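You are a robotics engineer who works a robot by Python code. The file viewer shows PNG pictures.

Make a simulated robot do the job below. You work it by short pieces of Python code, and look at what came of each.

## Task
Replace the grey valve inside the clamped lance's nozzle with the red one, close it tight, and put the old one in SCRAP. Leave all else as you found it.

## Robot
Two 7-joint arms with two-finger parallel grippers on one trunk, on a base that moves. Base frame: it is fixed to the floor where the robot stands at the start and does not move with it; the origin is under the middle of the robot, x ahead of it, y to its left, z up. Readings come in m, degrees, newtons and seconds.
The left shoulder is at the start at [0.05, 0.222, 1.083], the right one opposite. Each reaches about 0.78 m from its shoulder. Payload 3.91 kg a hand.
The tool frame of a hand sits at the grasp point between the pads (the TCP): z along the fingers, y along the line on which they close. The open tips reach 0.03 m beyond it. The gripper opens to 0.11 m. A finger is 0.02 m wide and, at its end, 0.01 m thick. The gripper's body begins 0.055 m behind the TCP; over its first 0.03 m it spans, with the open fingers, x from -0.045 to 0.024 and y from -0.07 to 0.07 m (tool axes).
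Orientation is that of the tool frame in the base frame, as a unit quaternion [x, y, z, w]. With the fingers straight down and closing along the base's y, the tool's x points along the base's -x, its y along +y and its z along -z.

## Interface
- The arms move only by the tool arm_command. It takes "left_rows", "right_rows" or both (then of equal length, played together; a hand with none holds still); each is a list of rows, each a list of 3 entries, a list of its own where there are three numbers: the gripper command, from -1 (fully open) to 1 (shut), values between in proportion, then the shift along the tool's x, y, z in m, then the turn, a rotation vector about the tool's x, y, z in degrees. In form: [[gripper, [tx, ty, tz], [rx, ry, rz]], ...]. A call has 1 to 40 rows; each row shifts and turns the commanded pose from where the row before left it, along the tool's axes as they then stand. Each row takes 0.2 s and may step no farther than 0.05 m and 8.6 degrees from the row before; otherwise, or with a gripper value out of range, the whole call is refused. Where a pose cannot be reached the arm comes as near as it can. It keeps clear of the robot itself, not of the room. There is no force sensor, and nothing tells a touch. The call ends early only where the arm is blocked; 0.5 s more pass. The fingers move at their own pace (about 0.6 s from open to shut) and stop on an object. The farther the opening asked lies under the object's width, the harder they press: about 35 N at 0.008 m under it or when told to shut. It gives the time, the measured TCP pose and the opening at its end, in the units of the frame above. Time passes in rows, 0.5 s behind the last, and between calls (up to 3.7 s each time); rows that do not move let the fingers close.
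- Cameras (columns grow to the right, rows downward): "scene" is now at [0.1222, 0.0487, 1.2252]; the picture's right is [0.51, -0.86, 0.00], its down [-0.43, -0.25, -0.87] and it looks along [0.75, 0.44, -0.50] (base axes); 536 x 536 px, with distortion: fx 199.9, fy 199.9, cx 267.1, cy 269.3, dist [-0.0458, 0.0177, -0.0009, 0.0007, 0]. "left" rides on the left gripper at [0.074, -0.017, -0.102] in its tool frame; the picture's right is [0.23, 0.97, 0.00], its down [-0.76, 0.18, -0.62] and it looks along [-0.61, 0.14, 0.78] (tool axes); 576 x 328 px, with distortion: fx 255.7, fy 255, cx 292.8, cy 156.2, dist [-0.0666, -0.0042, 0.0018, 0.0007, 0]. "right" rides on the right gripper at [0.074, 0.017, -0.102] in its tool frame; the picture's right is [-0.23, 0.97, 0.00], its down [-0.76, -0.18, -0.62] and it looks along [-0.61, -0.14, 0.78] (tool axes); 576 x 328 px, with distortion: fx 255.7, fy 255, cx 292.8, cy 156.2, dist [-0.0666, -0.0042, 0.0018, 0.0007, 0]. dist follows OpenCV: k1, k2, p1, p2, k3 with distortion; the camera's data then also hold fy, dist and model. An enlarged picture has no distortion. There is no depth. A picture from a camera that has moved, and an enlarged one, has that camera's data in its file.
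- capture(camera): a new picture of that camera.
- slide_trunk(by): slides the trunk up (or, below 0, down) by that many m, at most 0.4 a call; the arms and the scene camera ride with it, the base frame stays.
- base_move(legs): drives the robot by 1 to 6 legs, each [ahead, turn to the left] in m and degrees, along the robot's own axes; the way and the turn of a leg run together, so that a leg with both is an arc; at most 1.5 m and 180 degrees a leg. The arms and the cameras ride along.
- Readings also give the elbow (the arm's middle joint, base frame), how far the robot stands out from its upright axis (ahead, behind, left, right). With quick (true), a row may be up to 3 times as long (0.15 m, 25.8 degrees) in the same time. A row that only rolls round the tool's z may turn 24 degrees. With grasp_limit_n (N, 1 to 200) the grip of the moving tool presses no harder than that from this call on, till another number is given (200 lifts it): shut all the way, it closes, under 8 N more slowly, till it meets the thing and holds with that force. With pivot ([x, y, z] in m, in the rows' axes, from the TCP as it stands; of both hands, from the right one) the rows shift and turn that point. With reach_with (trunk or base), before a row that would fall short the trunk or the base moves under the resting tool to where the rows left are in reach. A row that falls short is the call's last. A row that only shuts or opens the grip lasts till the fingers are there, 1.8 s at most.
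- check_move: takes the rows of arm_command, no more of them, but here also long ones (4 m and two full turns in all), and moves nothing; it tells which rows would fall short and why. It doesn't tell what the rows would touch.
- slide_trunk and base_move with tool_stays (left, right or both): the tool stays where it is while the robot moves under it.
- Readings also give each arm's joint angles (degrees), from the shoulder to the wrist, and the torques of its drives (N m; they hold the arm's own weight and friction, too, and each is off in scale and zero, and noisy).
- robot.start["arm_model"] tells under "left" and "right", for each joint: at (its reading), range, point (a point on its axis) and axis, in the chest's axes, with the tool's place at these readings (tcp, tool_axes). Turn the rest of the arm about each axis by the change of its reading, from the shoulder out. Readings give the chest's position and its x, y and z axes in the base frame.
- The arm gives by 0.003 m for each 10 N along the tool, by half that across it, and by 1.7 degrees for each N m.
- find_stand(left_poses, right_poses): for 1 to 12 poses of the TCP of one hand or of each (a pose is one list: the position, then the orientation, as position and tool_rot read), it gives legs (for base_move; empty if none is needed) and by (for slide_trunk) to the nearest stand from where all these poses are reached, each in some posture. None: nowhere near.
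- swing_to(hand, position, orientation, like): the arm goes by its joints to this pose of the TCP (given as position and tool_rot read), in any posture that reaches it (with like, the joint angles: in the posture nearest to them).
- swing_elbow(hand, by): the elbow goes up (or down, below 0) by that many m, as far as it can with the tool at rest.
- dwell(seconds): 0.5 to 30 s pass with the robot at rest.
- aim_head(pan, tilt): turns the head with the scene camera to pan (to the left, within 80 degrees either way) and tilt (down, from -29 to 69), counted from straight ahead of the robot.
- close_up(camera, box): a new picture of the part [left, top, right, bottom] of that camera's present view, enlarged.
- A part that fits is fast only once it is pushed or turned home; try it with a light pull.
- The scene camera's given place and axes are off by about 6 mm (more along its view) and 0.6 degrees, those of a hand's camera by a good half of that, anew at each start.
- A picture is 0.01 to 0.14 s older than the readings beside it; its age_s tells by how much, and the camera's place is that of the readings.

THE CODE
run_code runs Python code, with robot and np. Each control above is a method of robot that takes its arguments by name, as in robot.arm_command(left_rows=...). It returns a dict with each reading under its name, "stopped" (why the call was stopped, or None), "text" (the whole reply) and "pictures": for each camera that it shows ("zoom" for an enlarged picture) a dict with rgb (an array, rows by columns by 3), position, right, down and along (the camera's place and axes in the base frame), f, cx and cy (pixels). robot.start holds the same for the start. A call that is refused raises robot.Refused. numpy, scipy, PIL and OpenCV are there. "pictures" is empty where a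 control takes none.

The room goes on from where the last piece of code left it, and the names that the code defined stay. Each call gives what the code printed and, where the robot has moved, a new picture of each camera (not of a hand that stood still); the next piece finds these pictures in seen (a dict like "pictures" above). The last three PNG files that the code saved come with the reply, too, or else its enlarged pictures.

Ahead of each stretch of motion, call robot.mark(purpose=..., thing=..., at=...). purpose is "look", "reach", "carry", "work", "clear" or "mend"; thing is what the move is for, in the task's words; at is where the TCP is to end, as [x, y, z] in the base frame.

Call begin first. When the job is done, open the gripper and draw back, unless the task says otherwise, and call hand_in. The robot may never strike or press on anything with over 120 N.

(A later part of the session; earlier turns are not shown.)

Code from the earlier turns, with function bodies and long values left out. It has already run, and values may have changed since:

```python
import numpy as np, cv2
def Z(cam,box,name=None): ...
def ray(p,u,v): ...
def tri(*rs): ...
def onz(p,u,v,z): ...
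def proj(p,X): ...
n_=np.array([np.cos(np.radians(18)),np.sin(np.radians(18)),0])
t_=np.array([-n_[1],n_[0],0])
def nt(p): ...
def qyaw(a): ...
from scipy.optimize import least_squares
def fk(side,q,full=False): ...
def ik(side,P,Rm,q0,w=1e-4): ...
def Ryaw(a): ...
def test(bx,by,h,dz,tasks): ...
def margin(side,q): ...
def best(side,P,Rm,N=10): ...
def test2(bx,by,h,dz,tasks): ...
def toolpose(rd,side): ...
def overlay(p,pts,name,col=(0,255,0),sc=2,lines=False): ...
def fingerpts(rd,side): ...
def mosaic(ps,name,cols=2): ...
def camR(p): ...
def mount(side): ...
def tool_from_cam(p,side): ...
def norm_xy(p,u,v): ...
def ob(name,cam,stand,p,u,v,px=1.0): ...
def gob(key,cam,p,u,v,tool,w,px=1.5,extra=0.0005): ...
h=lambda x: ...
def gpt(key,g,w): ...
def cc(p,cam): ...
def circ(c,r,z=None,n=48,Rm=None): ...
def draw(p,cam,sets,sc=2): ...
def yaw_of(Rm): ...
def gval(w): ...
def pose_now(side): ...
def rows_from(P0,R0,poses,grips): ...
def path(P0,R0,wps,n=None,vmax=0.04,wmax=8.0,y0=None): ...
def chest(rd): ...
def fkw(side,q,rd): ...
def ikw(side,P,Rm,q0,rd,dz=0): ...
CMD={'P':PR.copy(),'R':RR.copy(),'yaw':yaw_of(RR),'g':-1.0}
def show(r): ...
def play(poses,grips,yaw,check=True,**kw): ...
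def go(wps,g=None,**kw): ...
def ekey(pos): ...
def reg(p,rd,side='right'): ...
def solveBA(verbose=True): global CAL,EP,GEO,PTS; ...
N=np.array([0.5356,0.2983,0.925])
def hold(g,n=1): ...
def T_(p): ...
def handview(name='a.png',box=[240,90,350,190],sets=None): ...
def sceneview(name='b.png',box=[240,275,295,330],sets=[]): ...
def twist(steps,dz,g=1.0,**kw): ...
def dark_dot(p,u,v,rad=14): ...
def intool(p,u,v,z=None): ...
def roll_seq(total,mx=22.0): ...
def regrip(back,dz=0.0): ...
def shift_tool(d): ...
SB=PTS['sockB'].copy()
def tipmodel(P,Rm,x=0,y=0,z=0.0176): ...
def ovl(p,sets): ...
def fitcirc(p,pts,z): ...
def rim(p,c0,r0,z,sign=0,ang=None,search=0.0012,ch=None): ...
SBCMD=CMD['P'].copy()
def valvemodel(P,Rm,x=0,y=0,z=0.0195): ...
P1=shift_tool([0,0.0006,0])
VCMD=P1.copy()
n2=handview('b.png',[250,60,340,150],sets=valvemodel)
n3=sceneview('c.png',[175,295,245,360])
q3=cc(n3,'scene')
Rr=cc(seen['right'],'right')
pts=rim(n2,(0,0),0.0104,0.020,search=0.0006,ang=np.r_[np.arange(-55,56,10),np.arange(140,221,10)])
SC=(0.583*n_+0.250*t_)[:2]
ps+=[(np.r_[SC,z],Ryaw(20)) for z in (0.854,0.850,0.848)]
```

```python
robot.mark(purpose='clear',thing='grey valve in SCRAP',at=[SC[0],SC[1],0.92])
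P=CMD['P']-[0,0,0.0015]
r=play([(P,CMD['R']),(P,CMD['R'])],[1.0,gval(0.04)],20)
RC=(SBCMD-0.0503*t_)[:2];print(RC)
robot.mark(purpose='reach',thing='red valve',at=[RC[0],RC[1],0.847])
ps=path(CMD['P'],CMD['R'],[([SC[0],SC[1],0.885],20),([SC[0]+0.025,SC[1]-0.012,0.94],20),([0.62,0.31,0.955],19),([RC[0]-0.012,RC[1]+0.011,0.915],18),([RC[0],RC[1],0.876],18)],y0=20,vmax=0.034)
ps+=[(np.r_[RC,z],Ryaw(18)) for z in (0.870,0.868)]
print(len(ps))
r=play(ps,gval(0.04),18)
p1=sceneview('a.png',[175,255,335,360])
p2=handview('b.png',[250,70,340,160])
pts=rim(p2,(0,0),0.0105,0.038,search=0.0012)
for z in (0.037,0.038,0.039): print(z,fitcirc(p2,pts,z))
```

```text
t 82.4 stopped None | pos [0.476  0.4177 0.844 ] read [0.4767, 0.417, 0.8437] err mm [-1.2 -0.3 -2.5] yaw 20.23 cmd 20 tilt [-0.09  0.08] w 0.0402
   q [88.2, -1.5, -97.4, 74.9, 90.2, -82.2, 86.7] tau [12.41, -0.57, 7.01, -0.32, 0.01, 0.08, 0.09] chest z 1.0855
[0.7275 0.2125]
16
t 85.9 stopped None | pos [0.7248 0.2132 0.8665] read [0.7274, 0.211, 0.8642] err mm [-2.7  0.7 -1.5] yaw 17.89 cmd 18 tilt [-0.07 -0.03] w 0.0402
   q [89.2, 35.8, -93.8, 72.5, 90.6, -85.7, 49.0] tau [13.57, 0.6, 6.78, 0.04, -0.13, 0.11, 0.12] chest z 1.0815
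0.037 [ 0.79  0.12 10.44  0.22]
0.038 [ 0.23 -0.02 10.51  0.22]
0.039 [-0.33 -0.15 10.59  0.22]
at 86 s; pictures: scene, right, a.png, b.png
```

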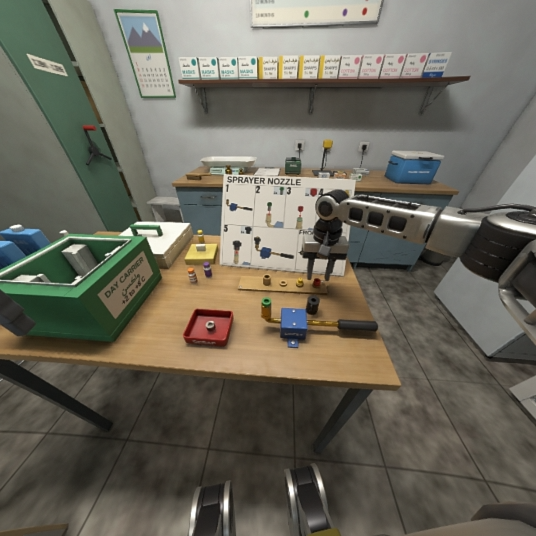

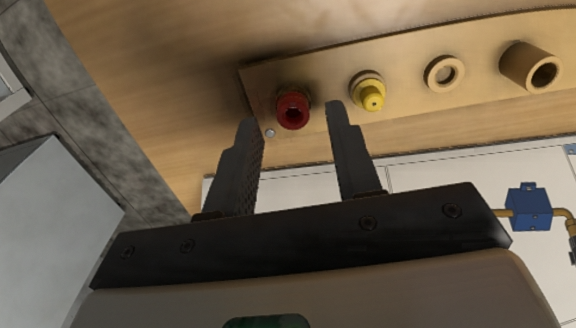

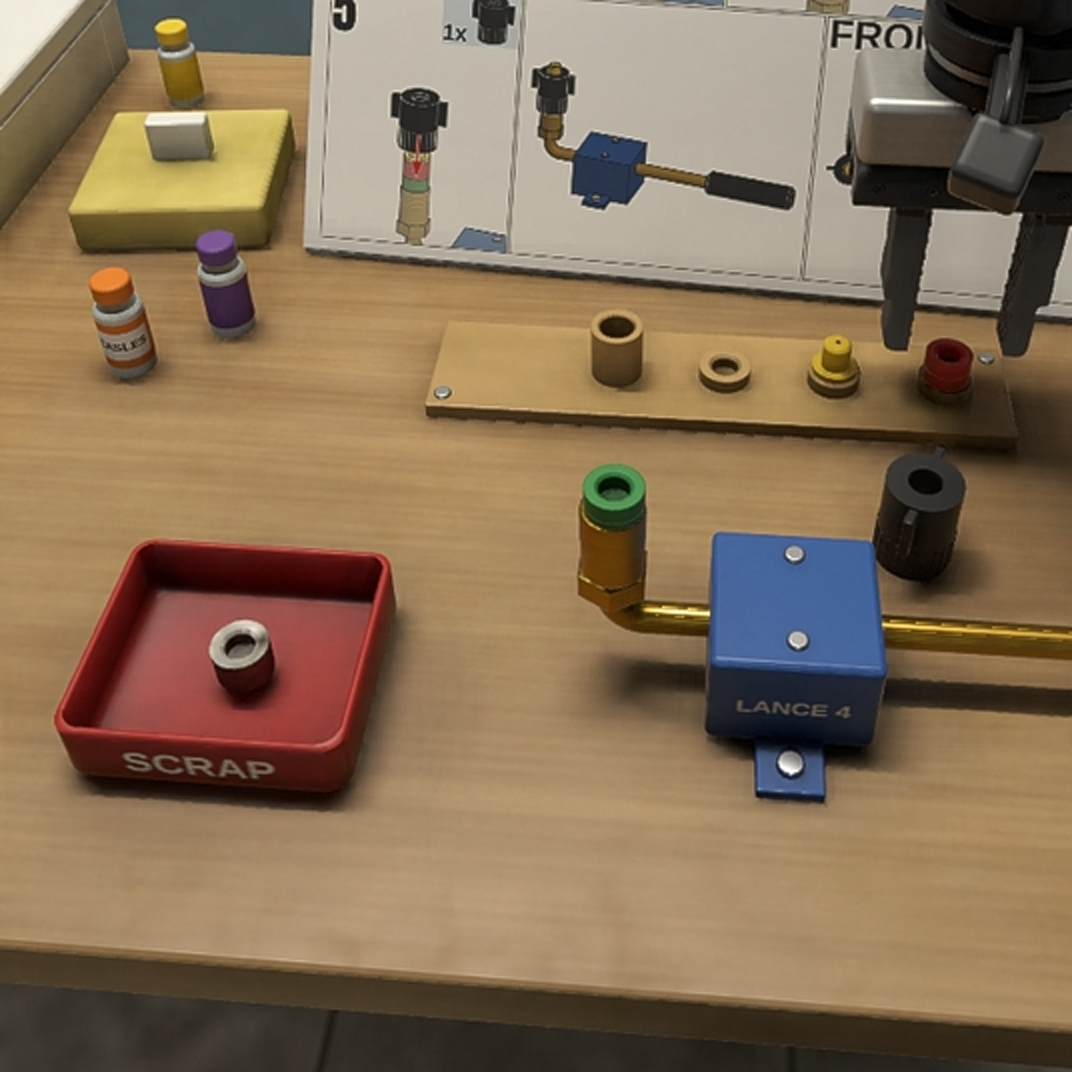

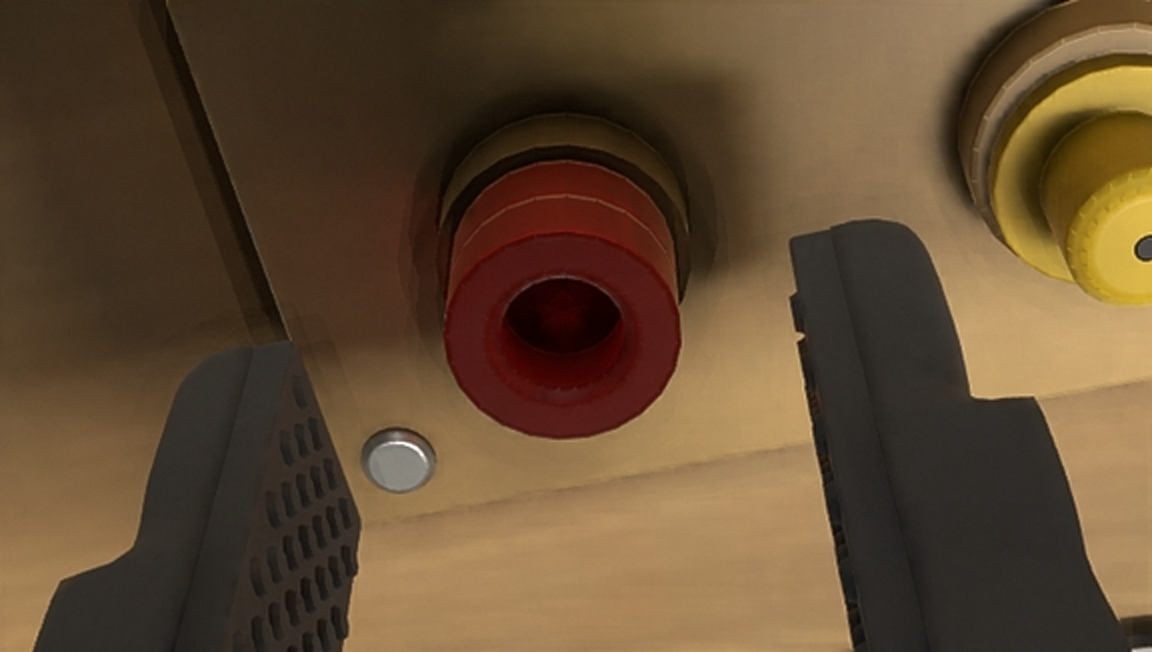

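```python
tgt=shift_tool([0.0002,0,0.038-0.0195])
ps=path(CMD['P'],CMD['R'],[(tgt,18)],y0=18,vmax=0.006)
r=play(ps+[ps[-1]],[gval(0.04)]*len(ps)+[1.0],18)
q1=handview('c.png',[250,70,340,160],sets=valvemodel)
assert 0.018<r['right_grip_width']<0.023
robot.mark(purpose='carry',thing='red valve',at=[N[0],N[1],0.9285])
P0=CMD['P'].copy();hov=np.r_[VCMD[:2],VCMD[2]+0.0155]
ps=[(P0+[0,0,z],CMD['R']) for z in (0.002,0.007,0.016)]
ps+=path(ps[-1][0],CMD['R'],[(P0+[-0.008,0.004,0.06],18),([0.63,0.255,0.965],21),([hov[0]+0.014,hov[1]-0.006,0.968],24),(hov+[0,0,0.006],24)],y0=18,vmax=0.03)
ps+=[(hov+[0,0,0.002],Ryaw(24)),(hov,Ryaw(24))]
print(len(ps))
r=play(ps,1.0,24)
q2=sceneview('a.png',[245,275,290,320])
q3_=handview('b.png',[250,60,340,150],sets=valvemodel)
pts=rim(q3_,(0,0),0.0104,0.020,search=0.0008,ang=np.r_[np.arange(-55,56,10),np.arange(140,221,10)])
for z in (0.019,0.020,0.021): print('red in hand',z,fitcirc(q3_,pts,z))
```

```text
t 88.3 stopped None | pos [0.7262 0.2129 0.8485] read [0.7273, 0.2113, 0.8471] err mm [-1.1  0.5 -1. ] yaw 17.9 cmd 18 tilt [ 0.02 -0.09] w 0.0201
   q [89.3, 35.5, -96.9, 72.2, 91.7, -83.0, 49.0] tau [13.48, 0.08, 6.85, -0.54, -0.02, 0.03, 0.1] chest z 1.0787
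15
t 91.6 stopped None | pos [0.5349 0.2978 0.9435] read [0.5364, 0.2974, 0.9433] err mm [-1.5 -0.3 -3.2] yaw 23.98 cmd 24 tilt [-0.2   0.04] w 0.0201
   q [99.4, 24.2, -91.0, 98.2, 99.0, -91.5, 80.4] tau [11.4, 0.77, 7.0, -1.05, -0.05, 0.09, 0.07] chest z 1.0777
red in hand 0.019 [ 0.36 -0.09 10.42  0.1 ]
red in hand 0.02 [-0.28 -0.24 10.51  0.11]
red in hand 0.021 [-0.93 -0.4  10.59  0.11]
at 92 s; pictures: scene, right, c.png, a.png, b.png
```

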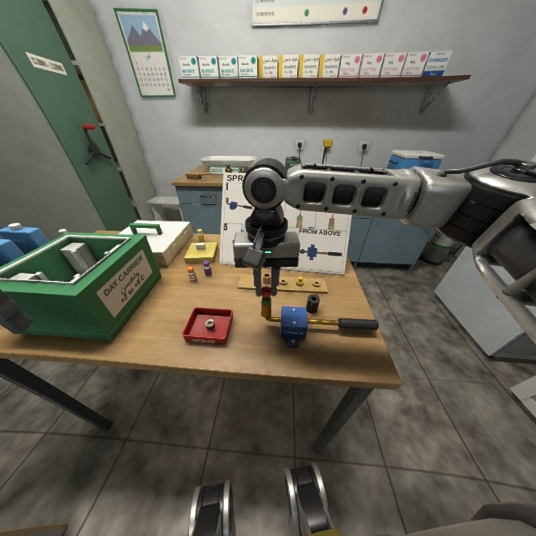

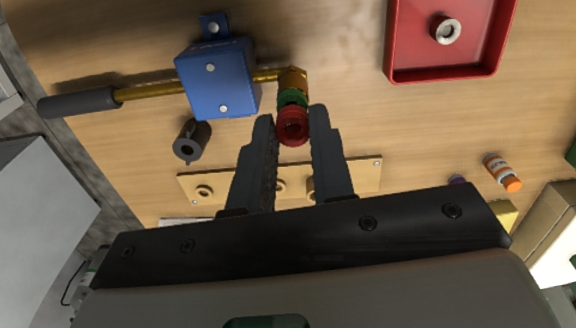

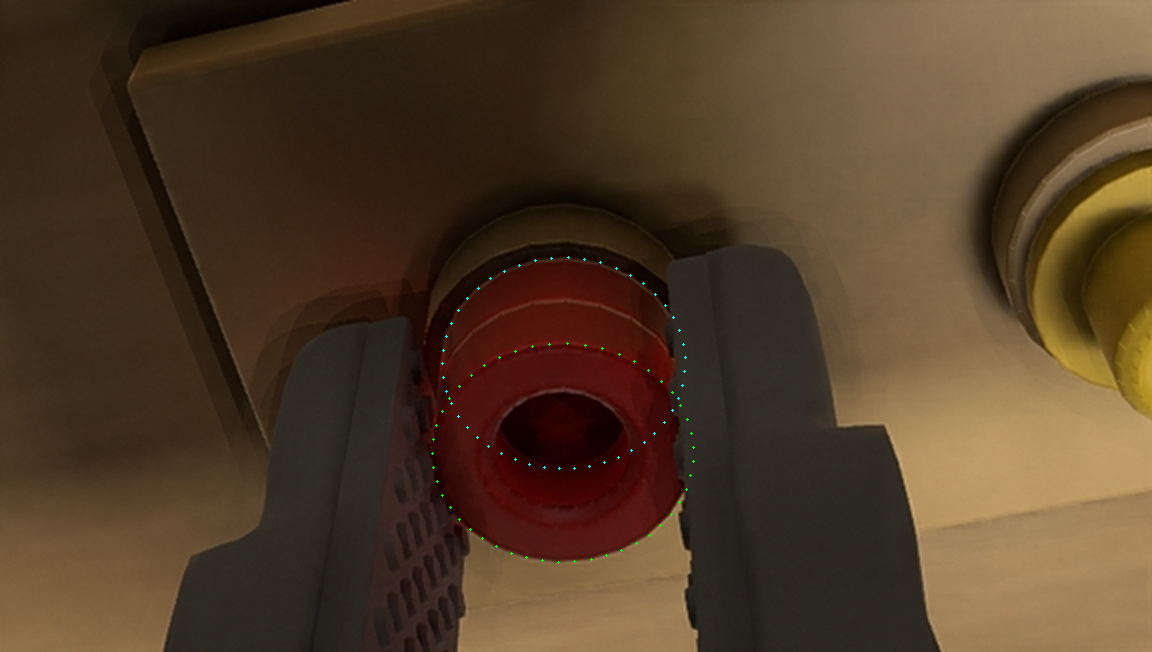

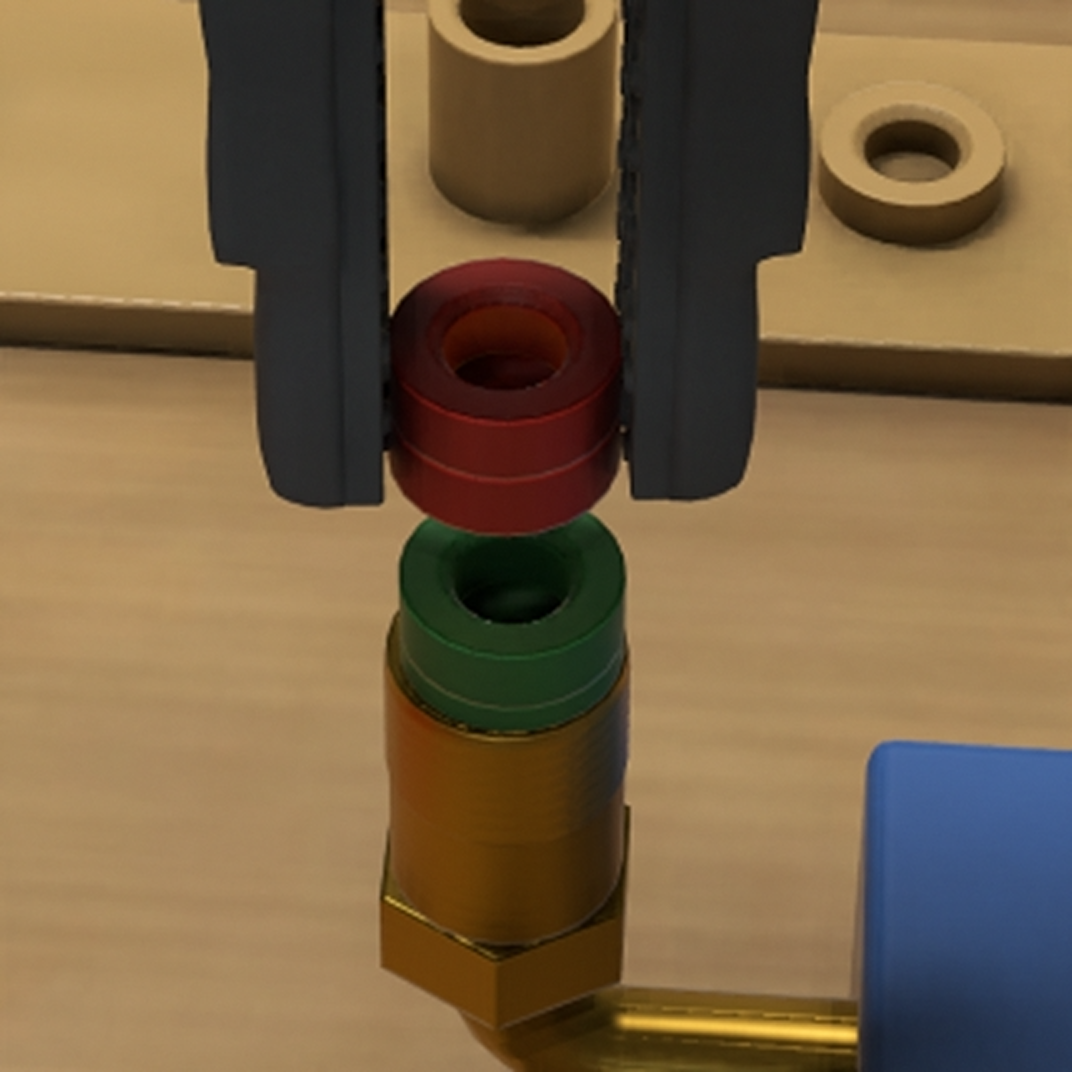

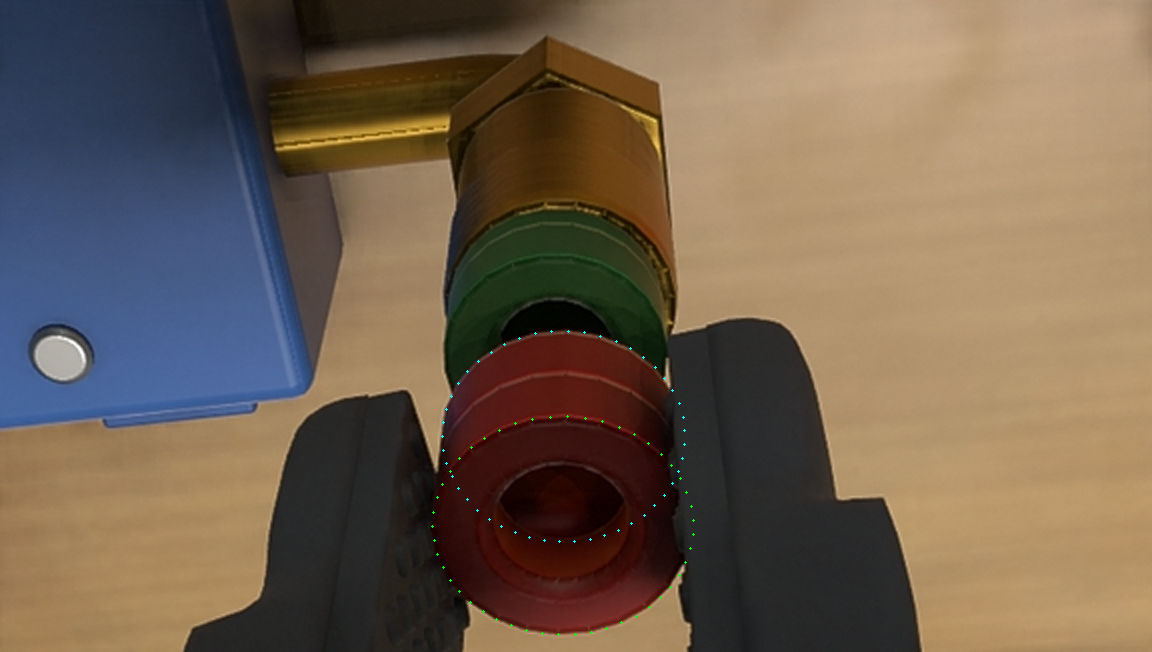

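```python
pts=rim(q3_,(0,-0.0008),0.0105,0.0485,search=0.0009,ang=np.arange(-100,81,10))
for z in (0.0475,0.0485,0.0495): print('strainer',z,fitcirc(q3_,pts,z))
# both rims in the scene camera
qs=cc(q2,'scene')
g_=onz(qs,h(512.5),h(576),0.895);print('green',g_)
for z in (0.923,0.924,0.925): print('red top',onz(qs,h(505.5),h(340),z), Ryaw(24).T@(g_-onz(qs,h(505.5),h(340),z))*1000)
```

```text
strainer 0.0475 [ 0.17 -0.7  10.67  0.28]
strainer 0.0485 [-0.36 -0.83 10.74  0.28]
strainer 0.0495 [-0.89 -0.96 10.81  0.28]
green [0.5344 0.297  0.895 ]
red top [0.5358 0.2983 0.923 ] [ 1.7562 -0.6177 28.    ]
red top [0.5348 0.2979 0.924 ] [ 0.707  -0.6508 29.    ]
red top [0.5339 0.2975 0.925 ] [-0.3423 -0.6839 30.    ]
at 92 s; pictures: none, as the robot has not moved
```

```python
robot.mark(purpose='work',thing='red valve (seat on the strainer)',at=[N[0],N[1],0.9285])
ps=[(shift_tool([0,-0.0005,z]),Ryaw(24)) for z in (0.002,0.005,0.008,0.0105,0.013,0.015,0.0165,0.0175)]
r=play(ps,1.0,24)
s1_=sceneview('a.png',[245,275,290,320])
s2_=handview('b.png',[250,70,340,160],sets=valvemodel)
```

```text
t 93.5 stopped None | pos [0.536  0.2973 0.9267] read [0.5355, 0.2971, 0.928] err mm [-0.6 -0.2 -2.5] yaw 23.88 cmd 24 tilt [-0.19  0.03] w 0.0201
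   q [98.0, 24.4, -92.8, 98.8, 97.4, -89.3, 80.5] tau [11.52, -0.25, 6.8, -0.62, 0.1, -0.01, 0.05] chest z 1.0806
at 93 s; pictures: scene, right, a.png, b.png
```

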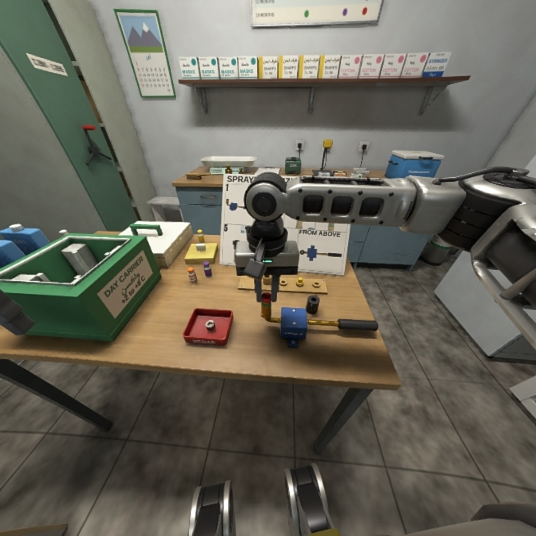

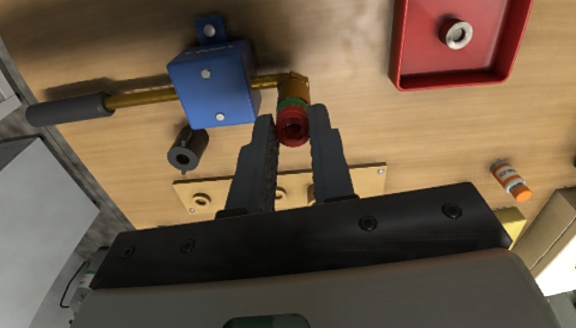

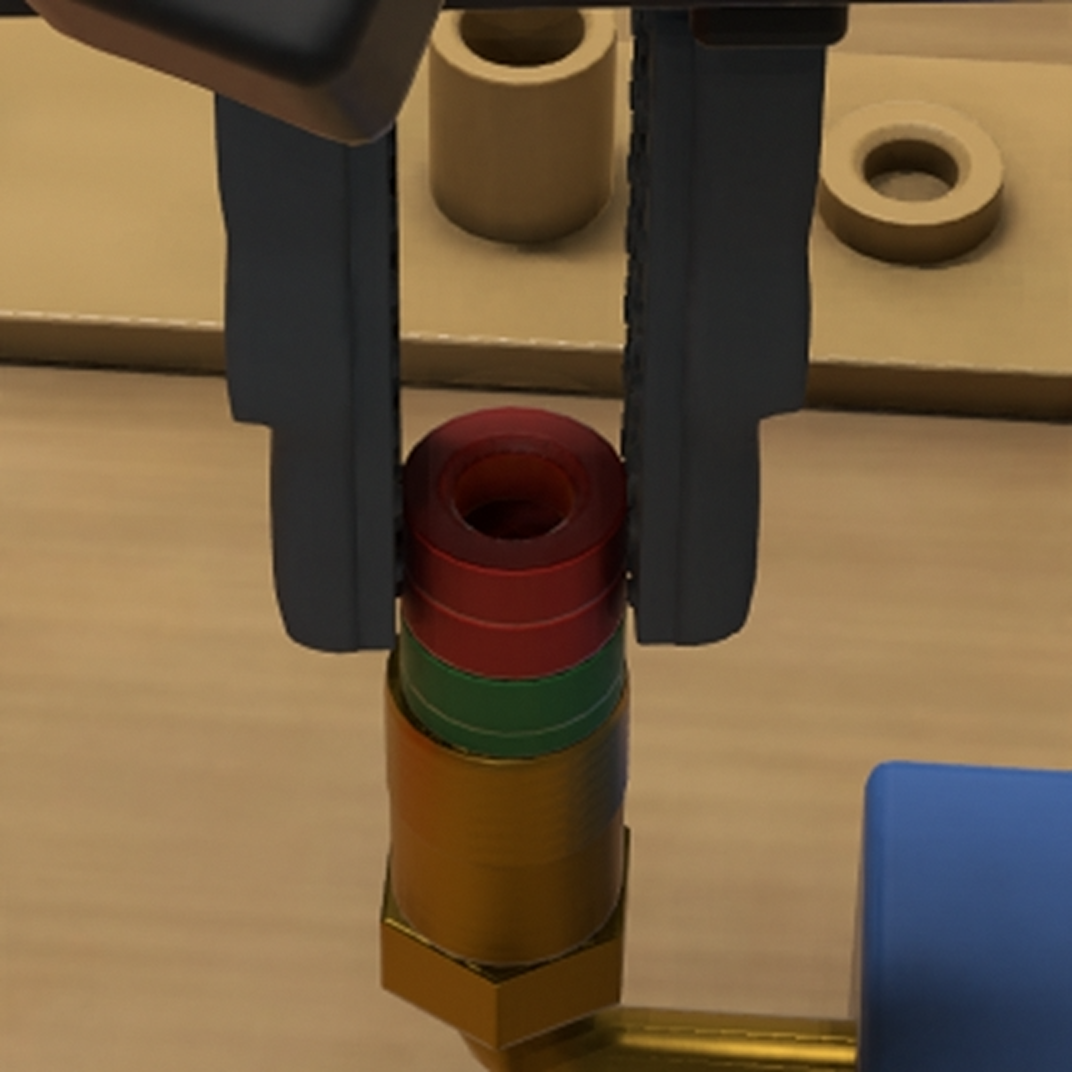

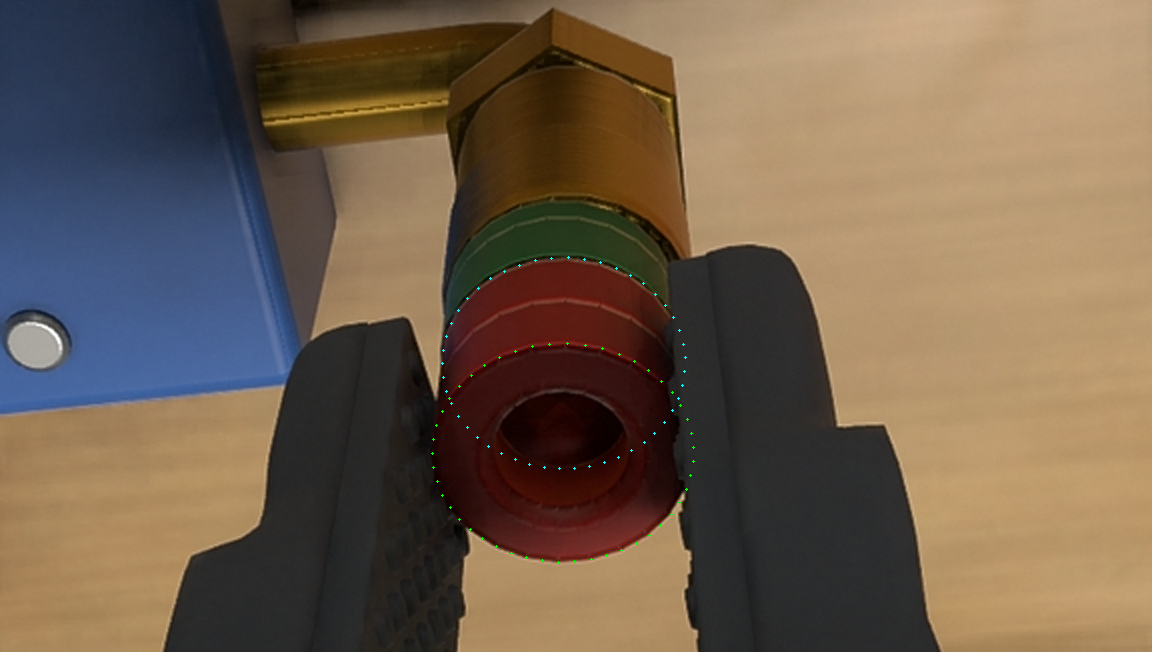

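```python
P=CMD['P'].copy();RVCMD=P.copy()
r=play([(P-[0,0,0.001],CMD['R']),(P-[0,0,0.002],CMD['R'])],1.0,24)
s3_=handview('c.png',[250,70,340,160],sets=valvemodel)
robot.mark(purpose='clear',thing='red valve',at=[N[0],N[1],0.96])
r=play([(P,CMD['R']),(P,CMD['R'])],[1.0,gval(0.04)],24)
robot.mark(purpose='reach',thing='yellow nozzle tip',at=[SB[0],SB[1],0.848])
hov=np.r_[SBCMD[:2],0.871]
ps=[(P+[0,0,z],CMD['R']) for z in (0.005,0.016)]
ps+=path(ps[-1][0],CMD['R'],[(P+[0.012,-0.003,0.036],24),([0.63,0.278,0.955],21),([hov[0]-0.01,hov[1]+0.002,0.91],18),(hov+[0,0,0.008],18)],y0=24,vmax=0.032)
ps+=[(hov+[0,0,0.002],Ryaw(18)),(hov,Ryaw(18))]
print(len(ps))
r=play(ps,[gval(0.04)]*5+[gval(0.032)]*(len(ps)-5),18)
t1=sceneview('a.png',[245,265,315,335])
t2=handview('b.png',[250,70,340,160])
uv=dark_dot(t2,281,168,18);print(uv,intool(t2,*uv)*1000)
```

```text
t 93.9 stopped None | pos [0.536  0.2973 0.9267] read [0.5355, 0.2971, 0.928] err mm [-0.5 -0.3 -0.5] yaw 23.91 cmd 24 tilt [-0.17  0.05] w 0.0201
   q [98.0, 24.4, -92.8, 98.8, 97.4, -89.3, 80.5] tau [10.44, -0.63, 5.81, -1.12, -0.04, 0.1, 0.06] chest z 1.0806
t 94.6 stopped None | pos [0.535  0.2981 0.9256] read [0.5359, 0.2983, 0.9271] err mm [-1.5  0.5 -3.6] yaw 24.03 cmd 24 tilt [-0.22  0.01] w 0.0404
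   q [98.0, 24.2, -92.8, 98.7, 97.4, -89.4, 80.6] tau [12.38, 0.5, 7.61, -0.89, 0.0, 0.06, 0.08] chest z 1.0804
12
t 97.5 stopped None | pos [0.7105 0.2592 0.8682] read [0.7107, 0.2593, 0.8693] err mm [-1.5 -1.1 -2.8] yaw 18.04 cmd 18 tilt [-0.02 -0.02] w 0.0322
   q [90.5, 28.0, -94.9, 67.9, 92.1, -85.8, 52.1] tau [14.07, -0.13, 6.54, -0.12, -0.12, 0.13, 0.12] chest z 1.0775
(np.float64(281.4), np.float64(173.11666666666667)) [ 0.0007 -0.003  36.9908]
at 97 s; pictures: scene, right, c.png, a.png, b.png
```

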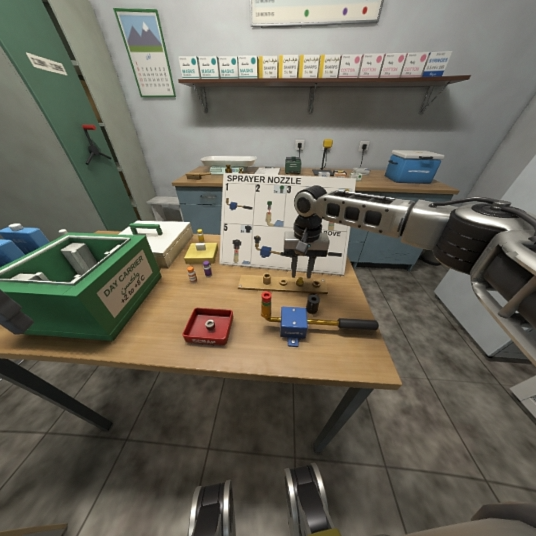

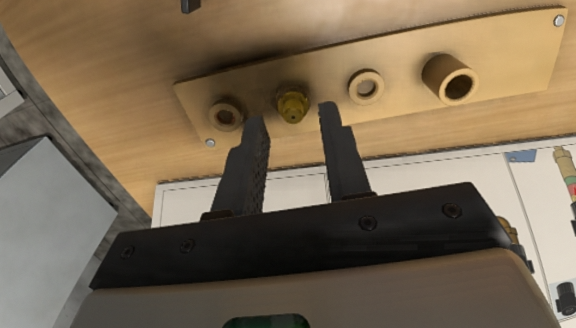

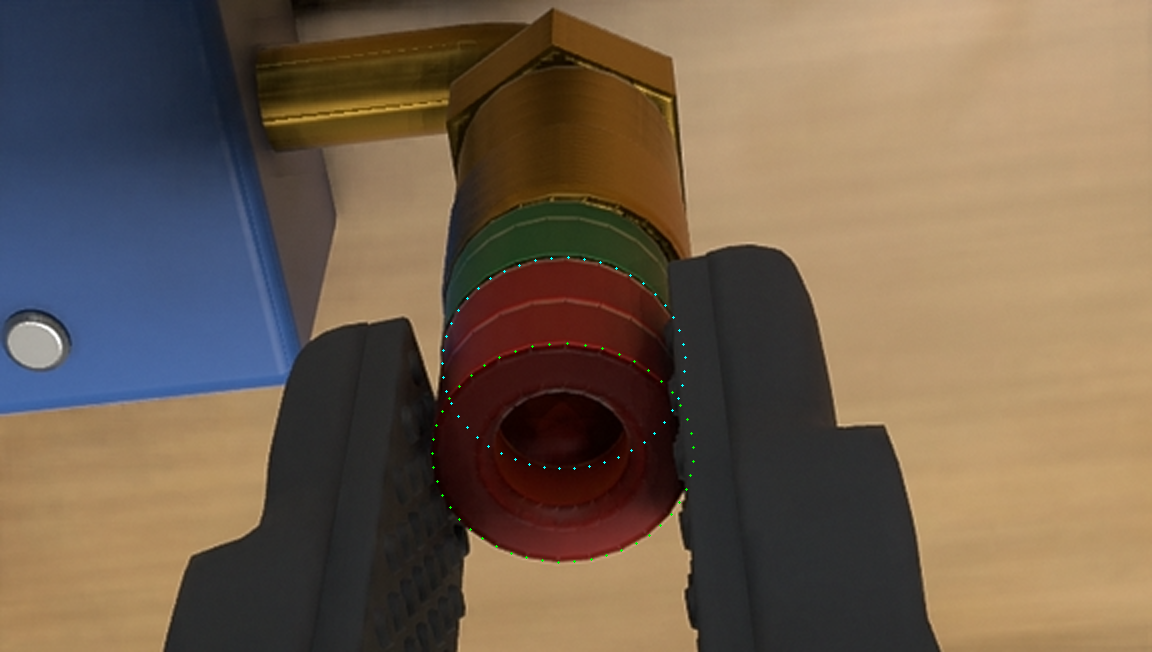

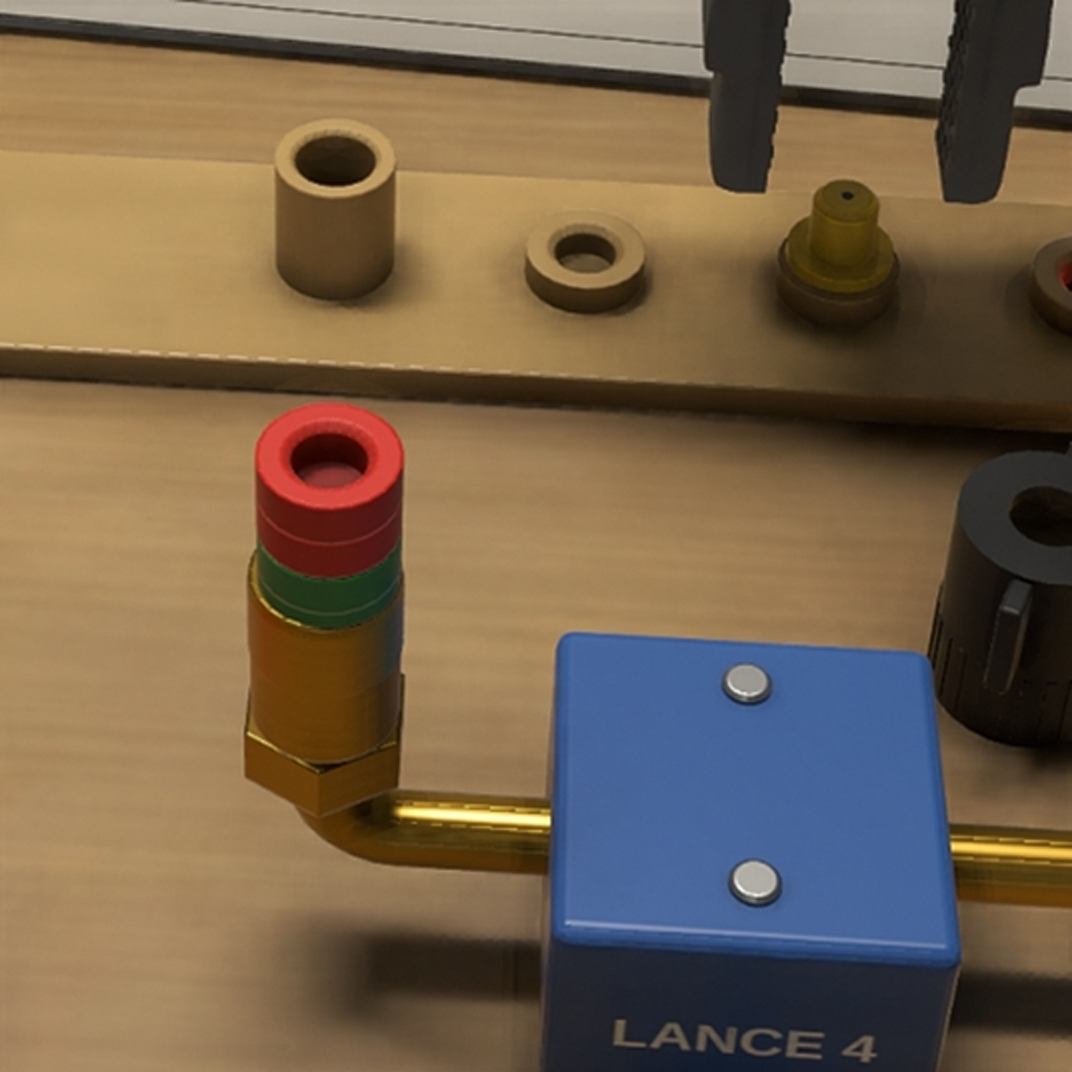

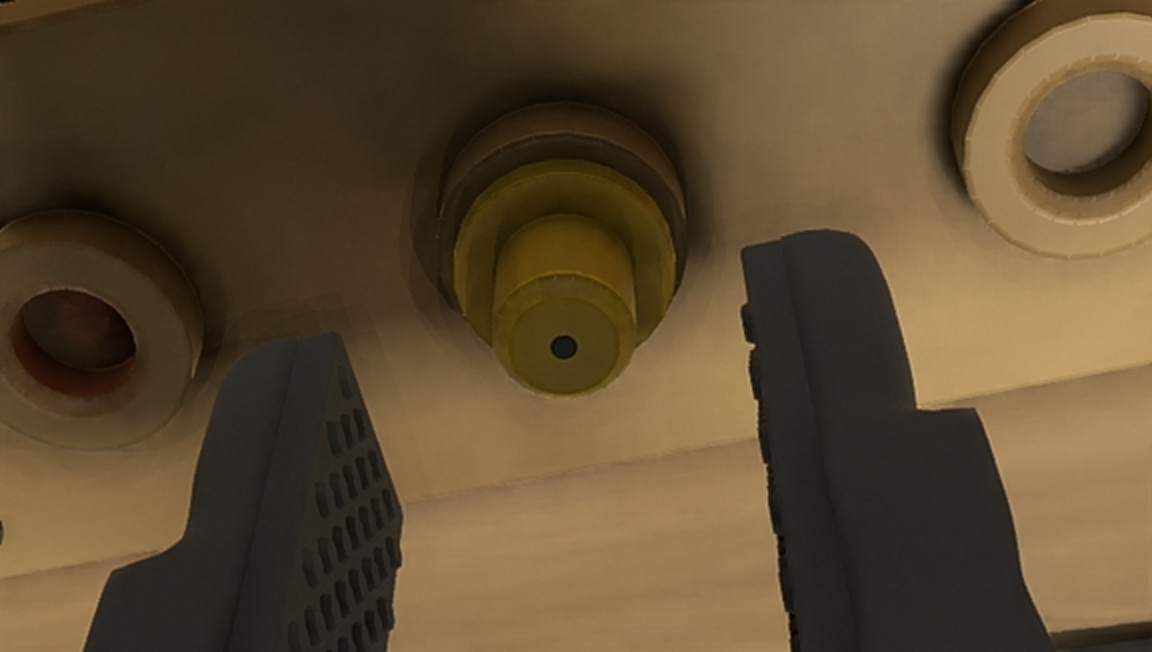

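```python
tgt=shift_tool([0,0,0.037-0.0183])
ps=path(CMD['P'],CMD['R'],[(tgt,18)],y0=18,vmax=0.006)
r=play(ps+[ps[-1]],[gval(0.032)]*len(ps)+[1.0],18)
u1=handview('c.png',[250,70,340,160],sets=tipmodel)
assert 0.010<r['right_grip_width']<0.014
robot.mark(purpose='carry',thing='yellow nozzle tip',at=[N[0],N[1],0.943])
P0=CMD['P'].copy();hov=np.r_[RVCMD[:2],0.9615]
ps=[(P0+[0,0,z],CMD['R']) for z in (0.002,0.007,0.016)]
ps+=path(ps[-1][0],CMD['R'],[(P0+[-0.008,0.002,0.06],18),([0.63,0.277,0.975],21),([hov[0]+0.014,hov[1]-0.003,0.982],24),(hov+[0,0,0.006],24)],y0=18,vmax=0.03)
ps+=[(hov+[0,0,0.002],Ryaw(24)),(hov,Ryaw(24))]
print(len(ps))
r=play(ps,1.0,24)
u2=sceneview('a.png',[245,275,290,320])
u3=handview('b.png',[250,60,340,150],sets=tipmodel)
pts=rim(u3,(0,0),0.0105,0.0495,search=0.0012,ang=np.arange(-100,61,10))
for z in (0.0485,0.0495,0.0505): print('red',z,fitcirc(u3,pts,z))
```

```text
t 99.5 stopped None | pos [0.7096 0.2606 0.851 ] read [0.7108, 0.2599, 0.8503] err mm [-2.3  0.3 -1.3] yaw 18.01 cmd 18 tilt [-0.01  0.08] w 0.0118
   q [88.6, 27.7, -95.1, 67.4, 91.1, -84.2, 52.0] tau [14.4, 0.02, 6.65, 0.27, -0.05, 0.11, 0.1] chest z 1.0775
14
t 102.8 stopped None | pos [0.5355 0.2963 0.9606] read [0.5368, 0.2956, 0.9604] err mm [-1.1 -1.3 -0.9] yaw 24.09 cmd 24 tilt [-0.22 -0.31] w 0.0118
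   q [101.4, 24.2, -90.9, 97.7, 101.0, -92.5, 79.9] tau [11.87, 0.29, 7.3, -1.64, -0.03, 0.03, 0.08] chest z 1.0799
red 0.0485 [-0.06  1.07 11.09  0.43]
red 0.0495 [-0.58  0.96 11.17  0.43]
red 0.0505 [-1.11  0.84 11.24  0.44]
at 103 s; pictures: scene, right, c.png, a.png, b.png
```

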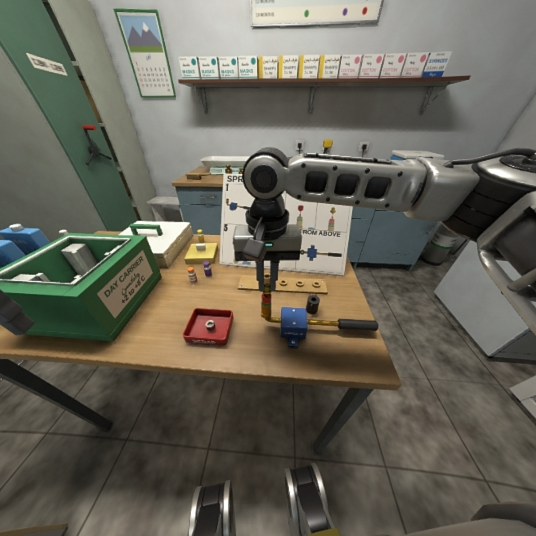

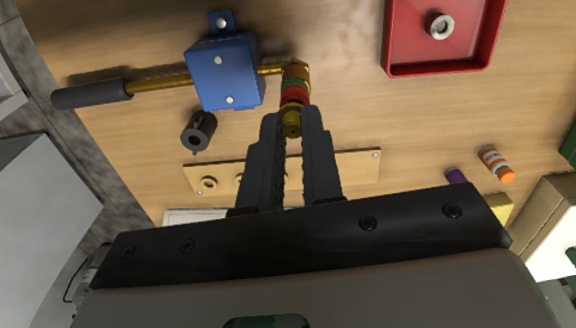

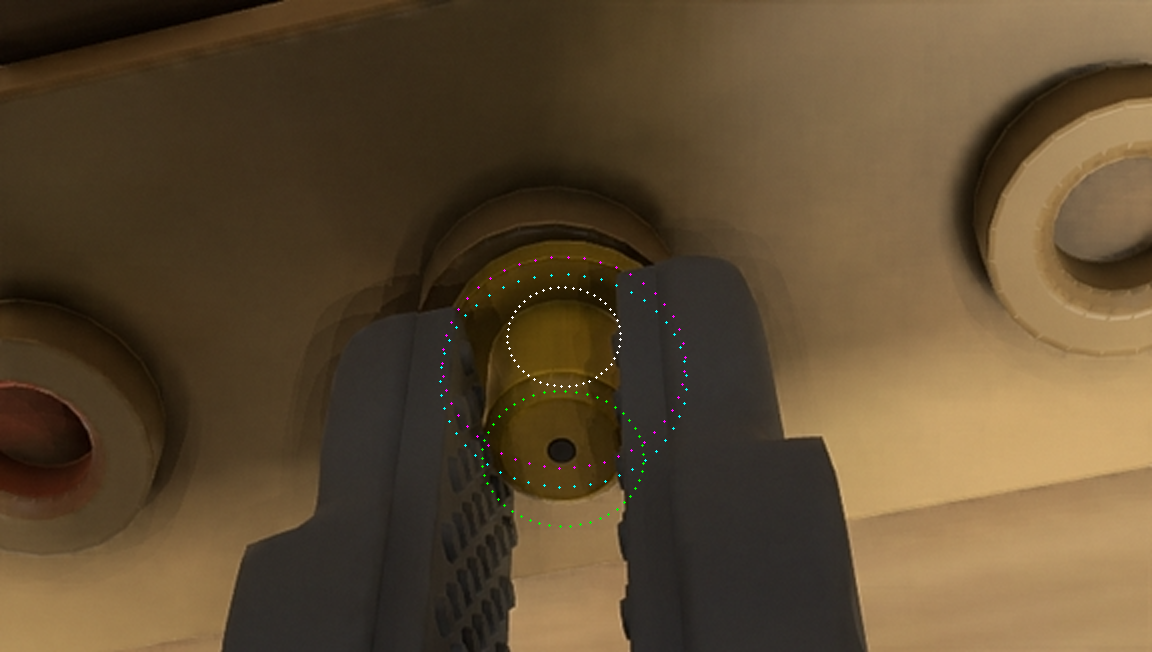

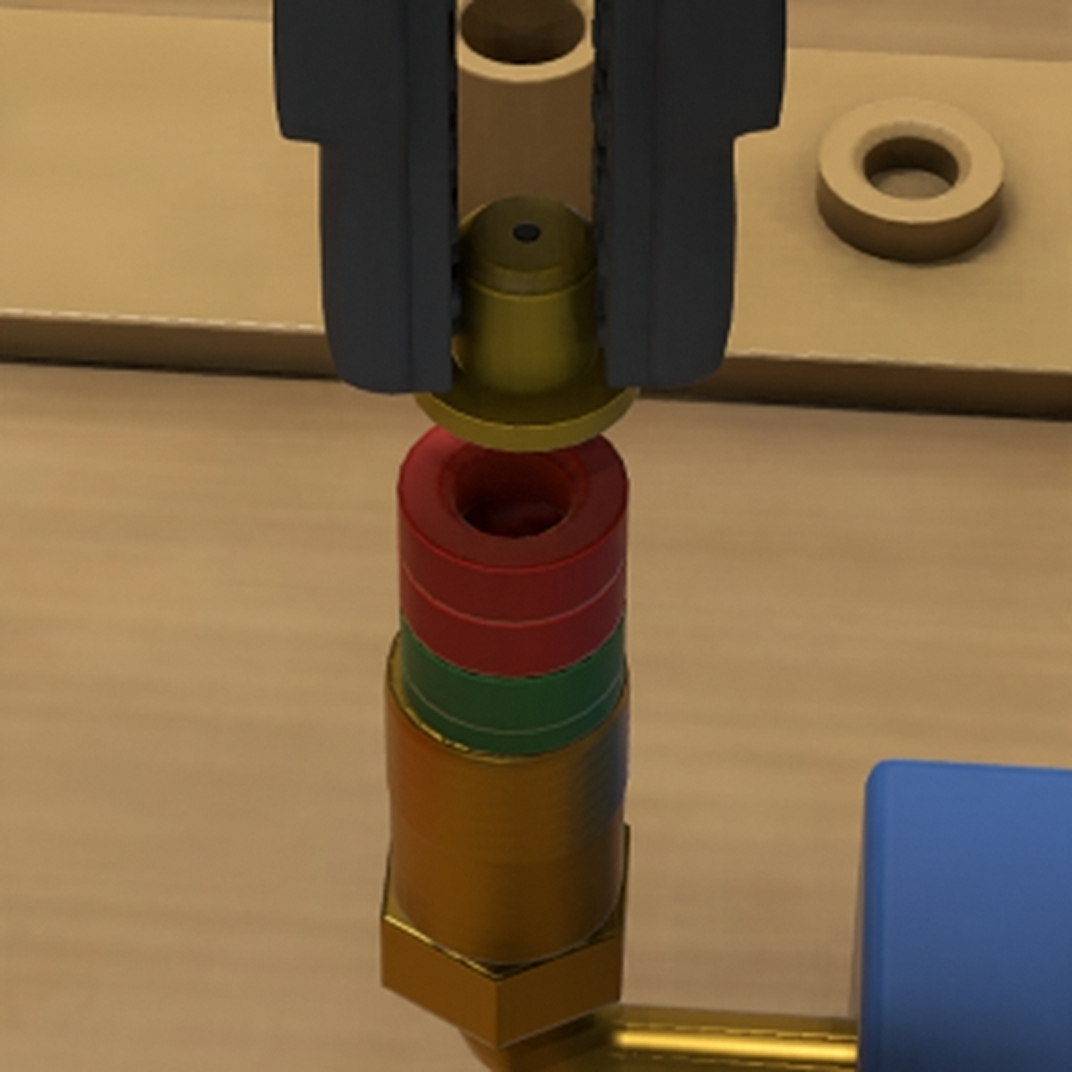

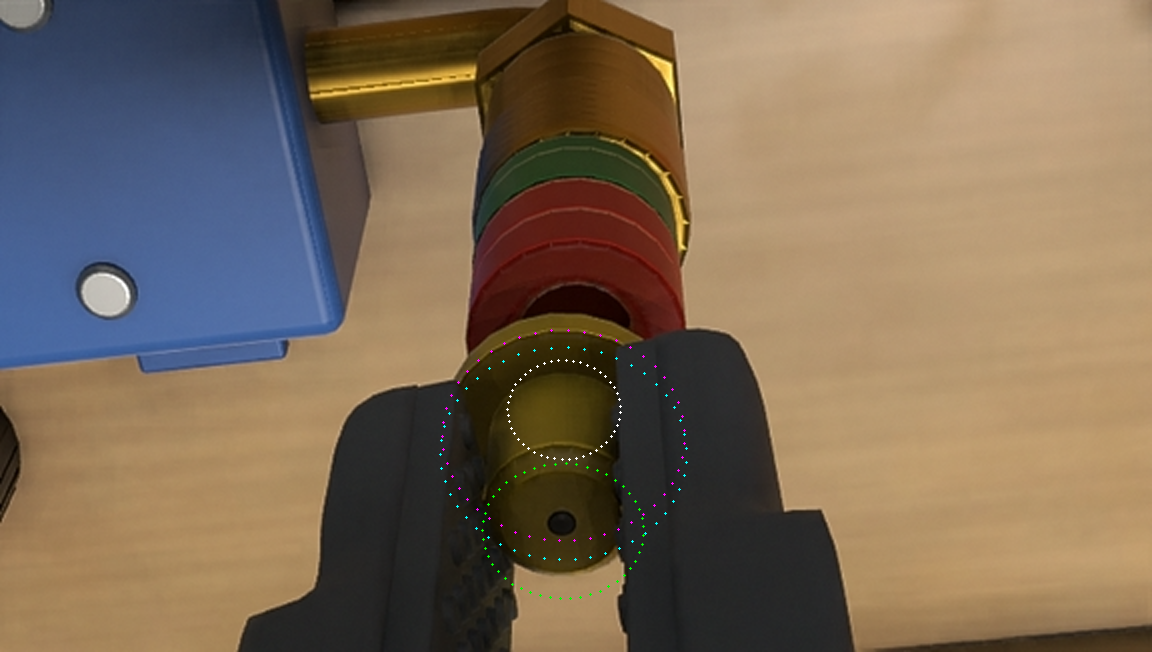

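```python
pts=[(h(u),h(v)) for u,v in [(468,335),(478,298),(505,265),(540,246),(580,242),(620,250),(655,272),(678,303),(686,330)]]
def fitfix(p,pts,z,r0):
    Q=np.array([intool(p,u,v,z) for u,v in pts])[:,:2]
    s=least_squares(lambda c:np.linalg.norm(Q-c,axis=1)-r0,[0,0]);return np.round(np.r_[s.x,np.std(s.fun)]*1000,2)
for z in (0.050,0.051,0.052,0.053): print(z,fitcirc(u3,pts,z),fitfix(u3,pts,z,0.0105))
print('tip dot',intool(u3,h(562),h(523),0.0197)*1000)
qs=cc(u2,'scene');g_=onz(qs,h(513),h(487),0.9082);print(g_)
for dz in (0.031,0.032,0.033): print(dz,Ryaw(24).T@(g_-onz(qs,h(526),h(233),0.9082+dz))*1000)
```

```text
0.05 [ 0.3   1.26 10.21  0.06] [-0.07  1.18  0.13]
0.051 [-0.22  1.15 10.28  0.06] [-0.5   1.08  0.11]
0.052 [-0.73  1.03 10.34  0.06] [-0.93  0.99  0.09]
0.053 [-1.25  0.92 10.41  0.06] [-1.36  0.89  0.07]
tip dot [ 0.5344  0.0684 19.7   ]
[0.5355 0.2975 0.9082]
0.031 [-0.1213  1.0514 31.    ]
0.032 [-1.2188  1.0104 32.    ]
0.033 [-2.3163  0.9693 33.    ]
at 103 s; pictures: none, as the robot has not moved
```

```python
robot.mark(purpose='work',thing='yellow nozzle tip (seat on the red valve)',at=[N[0],N[1],0.944])
ps=[(shift_tool([-0.0011,0.0009,z]),Ryaw(24)) for z in (0.002,0.005,0.008,0.0105,0.013,0.015,0.0168,0.018)]
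r=play(ps,1.0,24)
v1=sceneview('a.png',[245,275,290,320])
v2=handview('b.png',[250,70,340,160])
```

```text
t 104.5 stopped None | pos [0.5366 0.2985 0.945 ] read [0.5373, 0.2992, 0.9453] err mm [-0.6 -0.4  1.5] yaw 23.96 cmd 24 tilt [-0.   -0.18] w 0.0118
   q [99.7, 23.9, -91.8, 97.6, 99.2, -91.2, 80.0] tau [9.35, 0.01, 5.4, -0.87, -0.3, 0.34, 0.17] chest z 1.0801
at 105 s; pictures: scene, right, a.png, b.png
```

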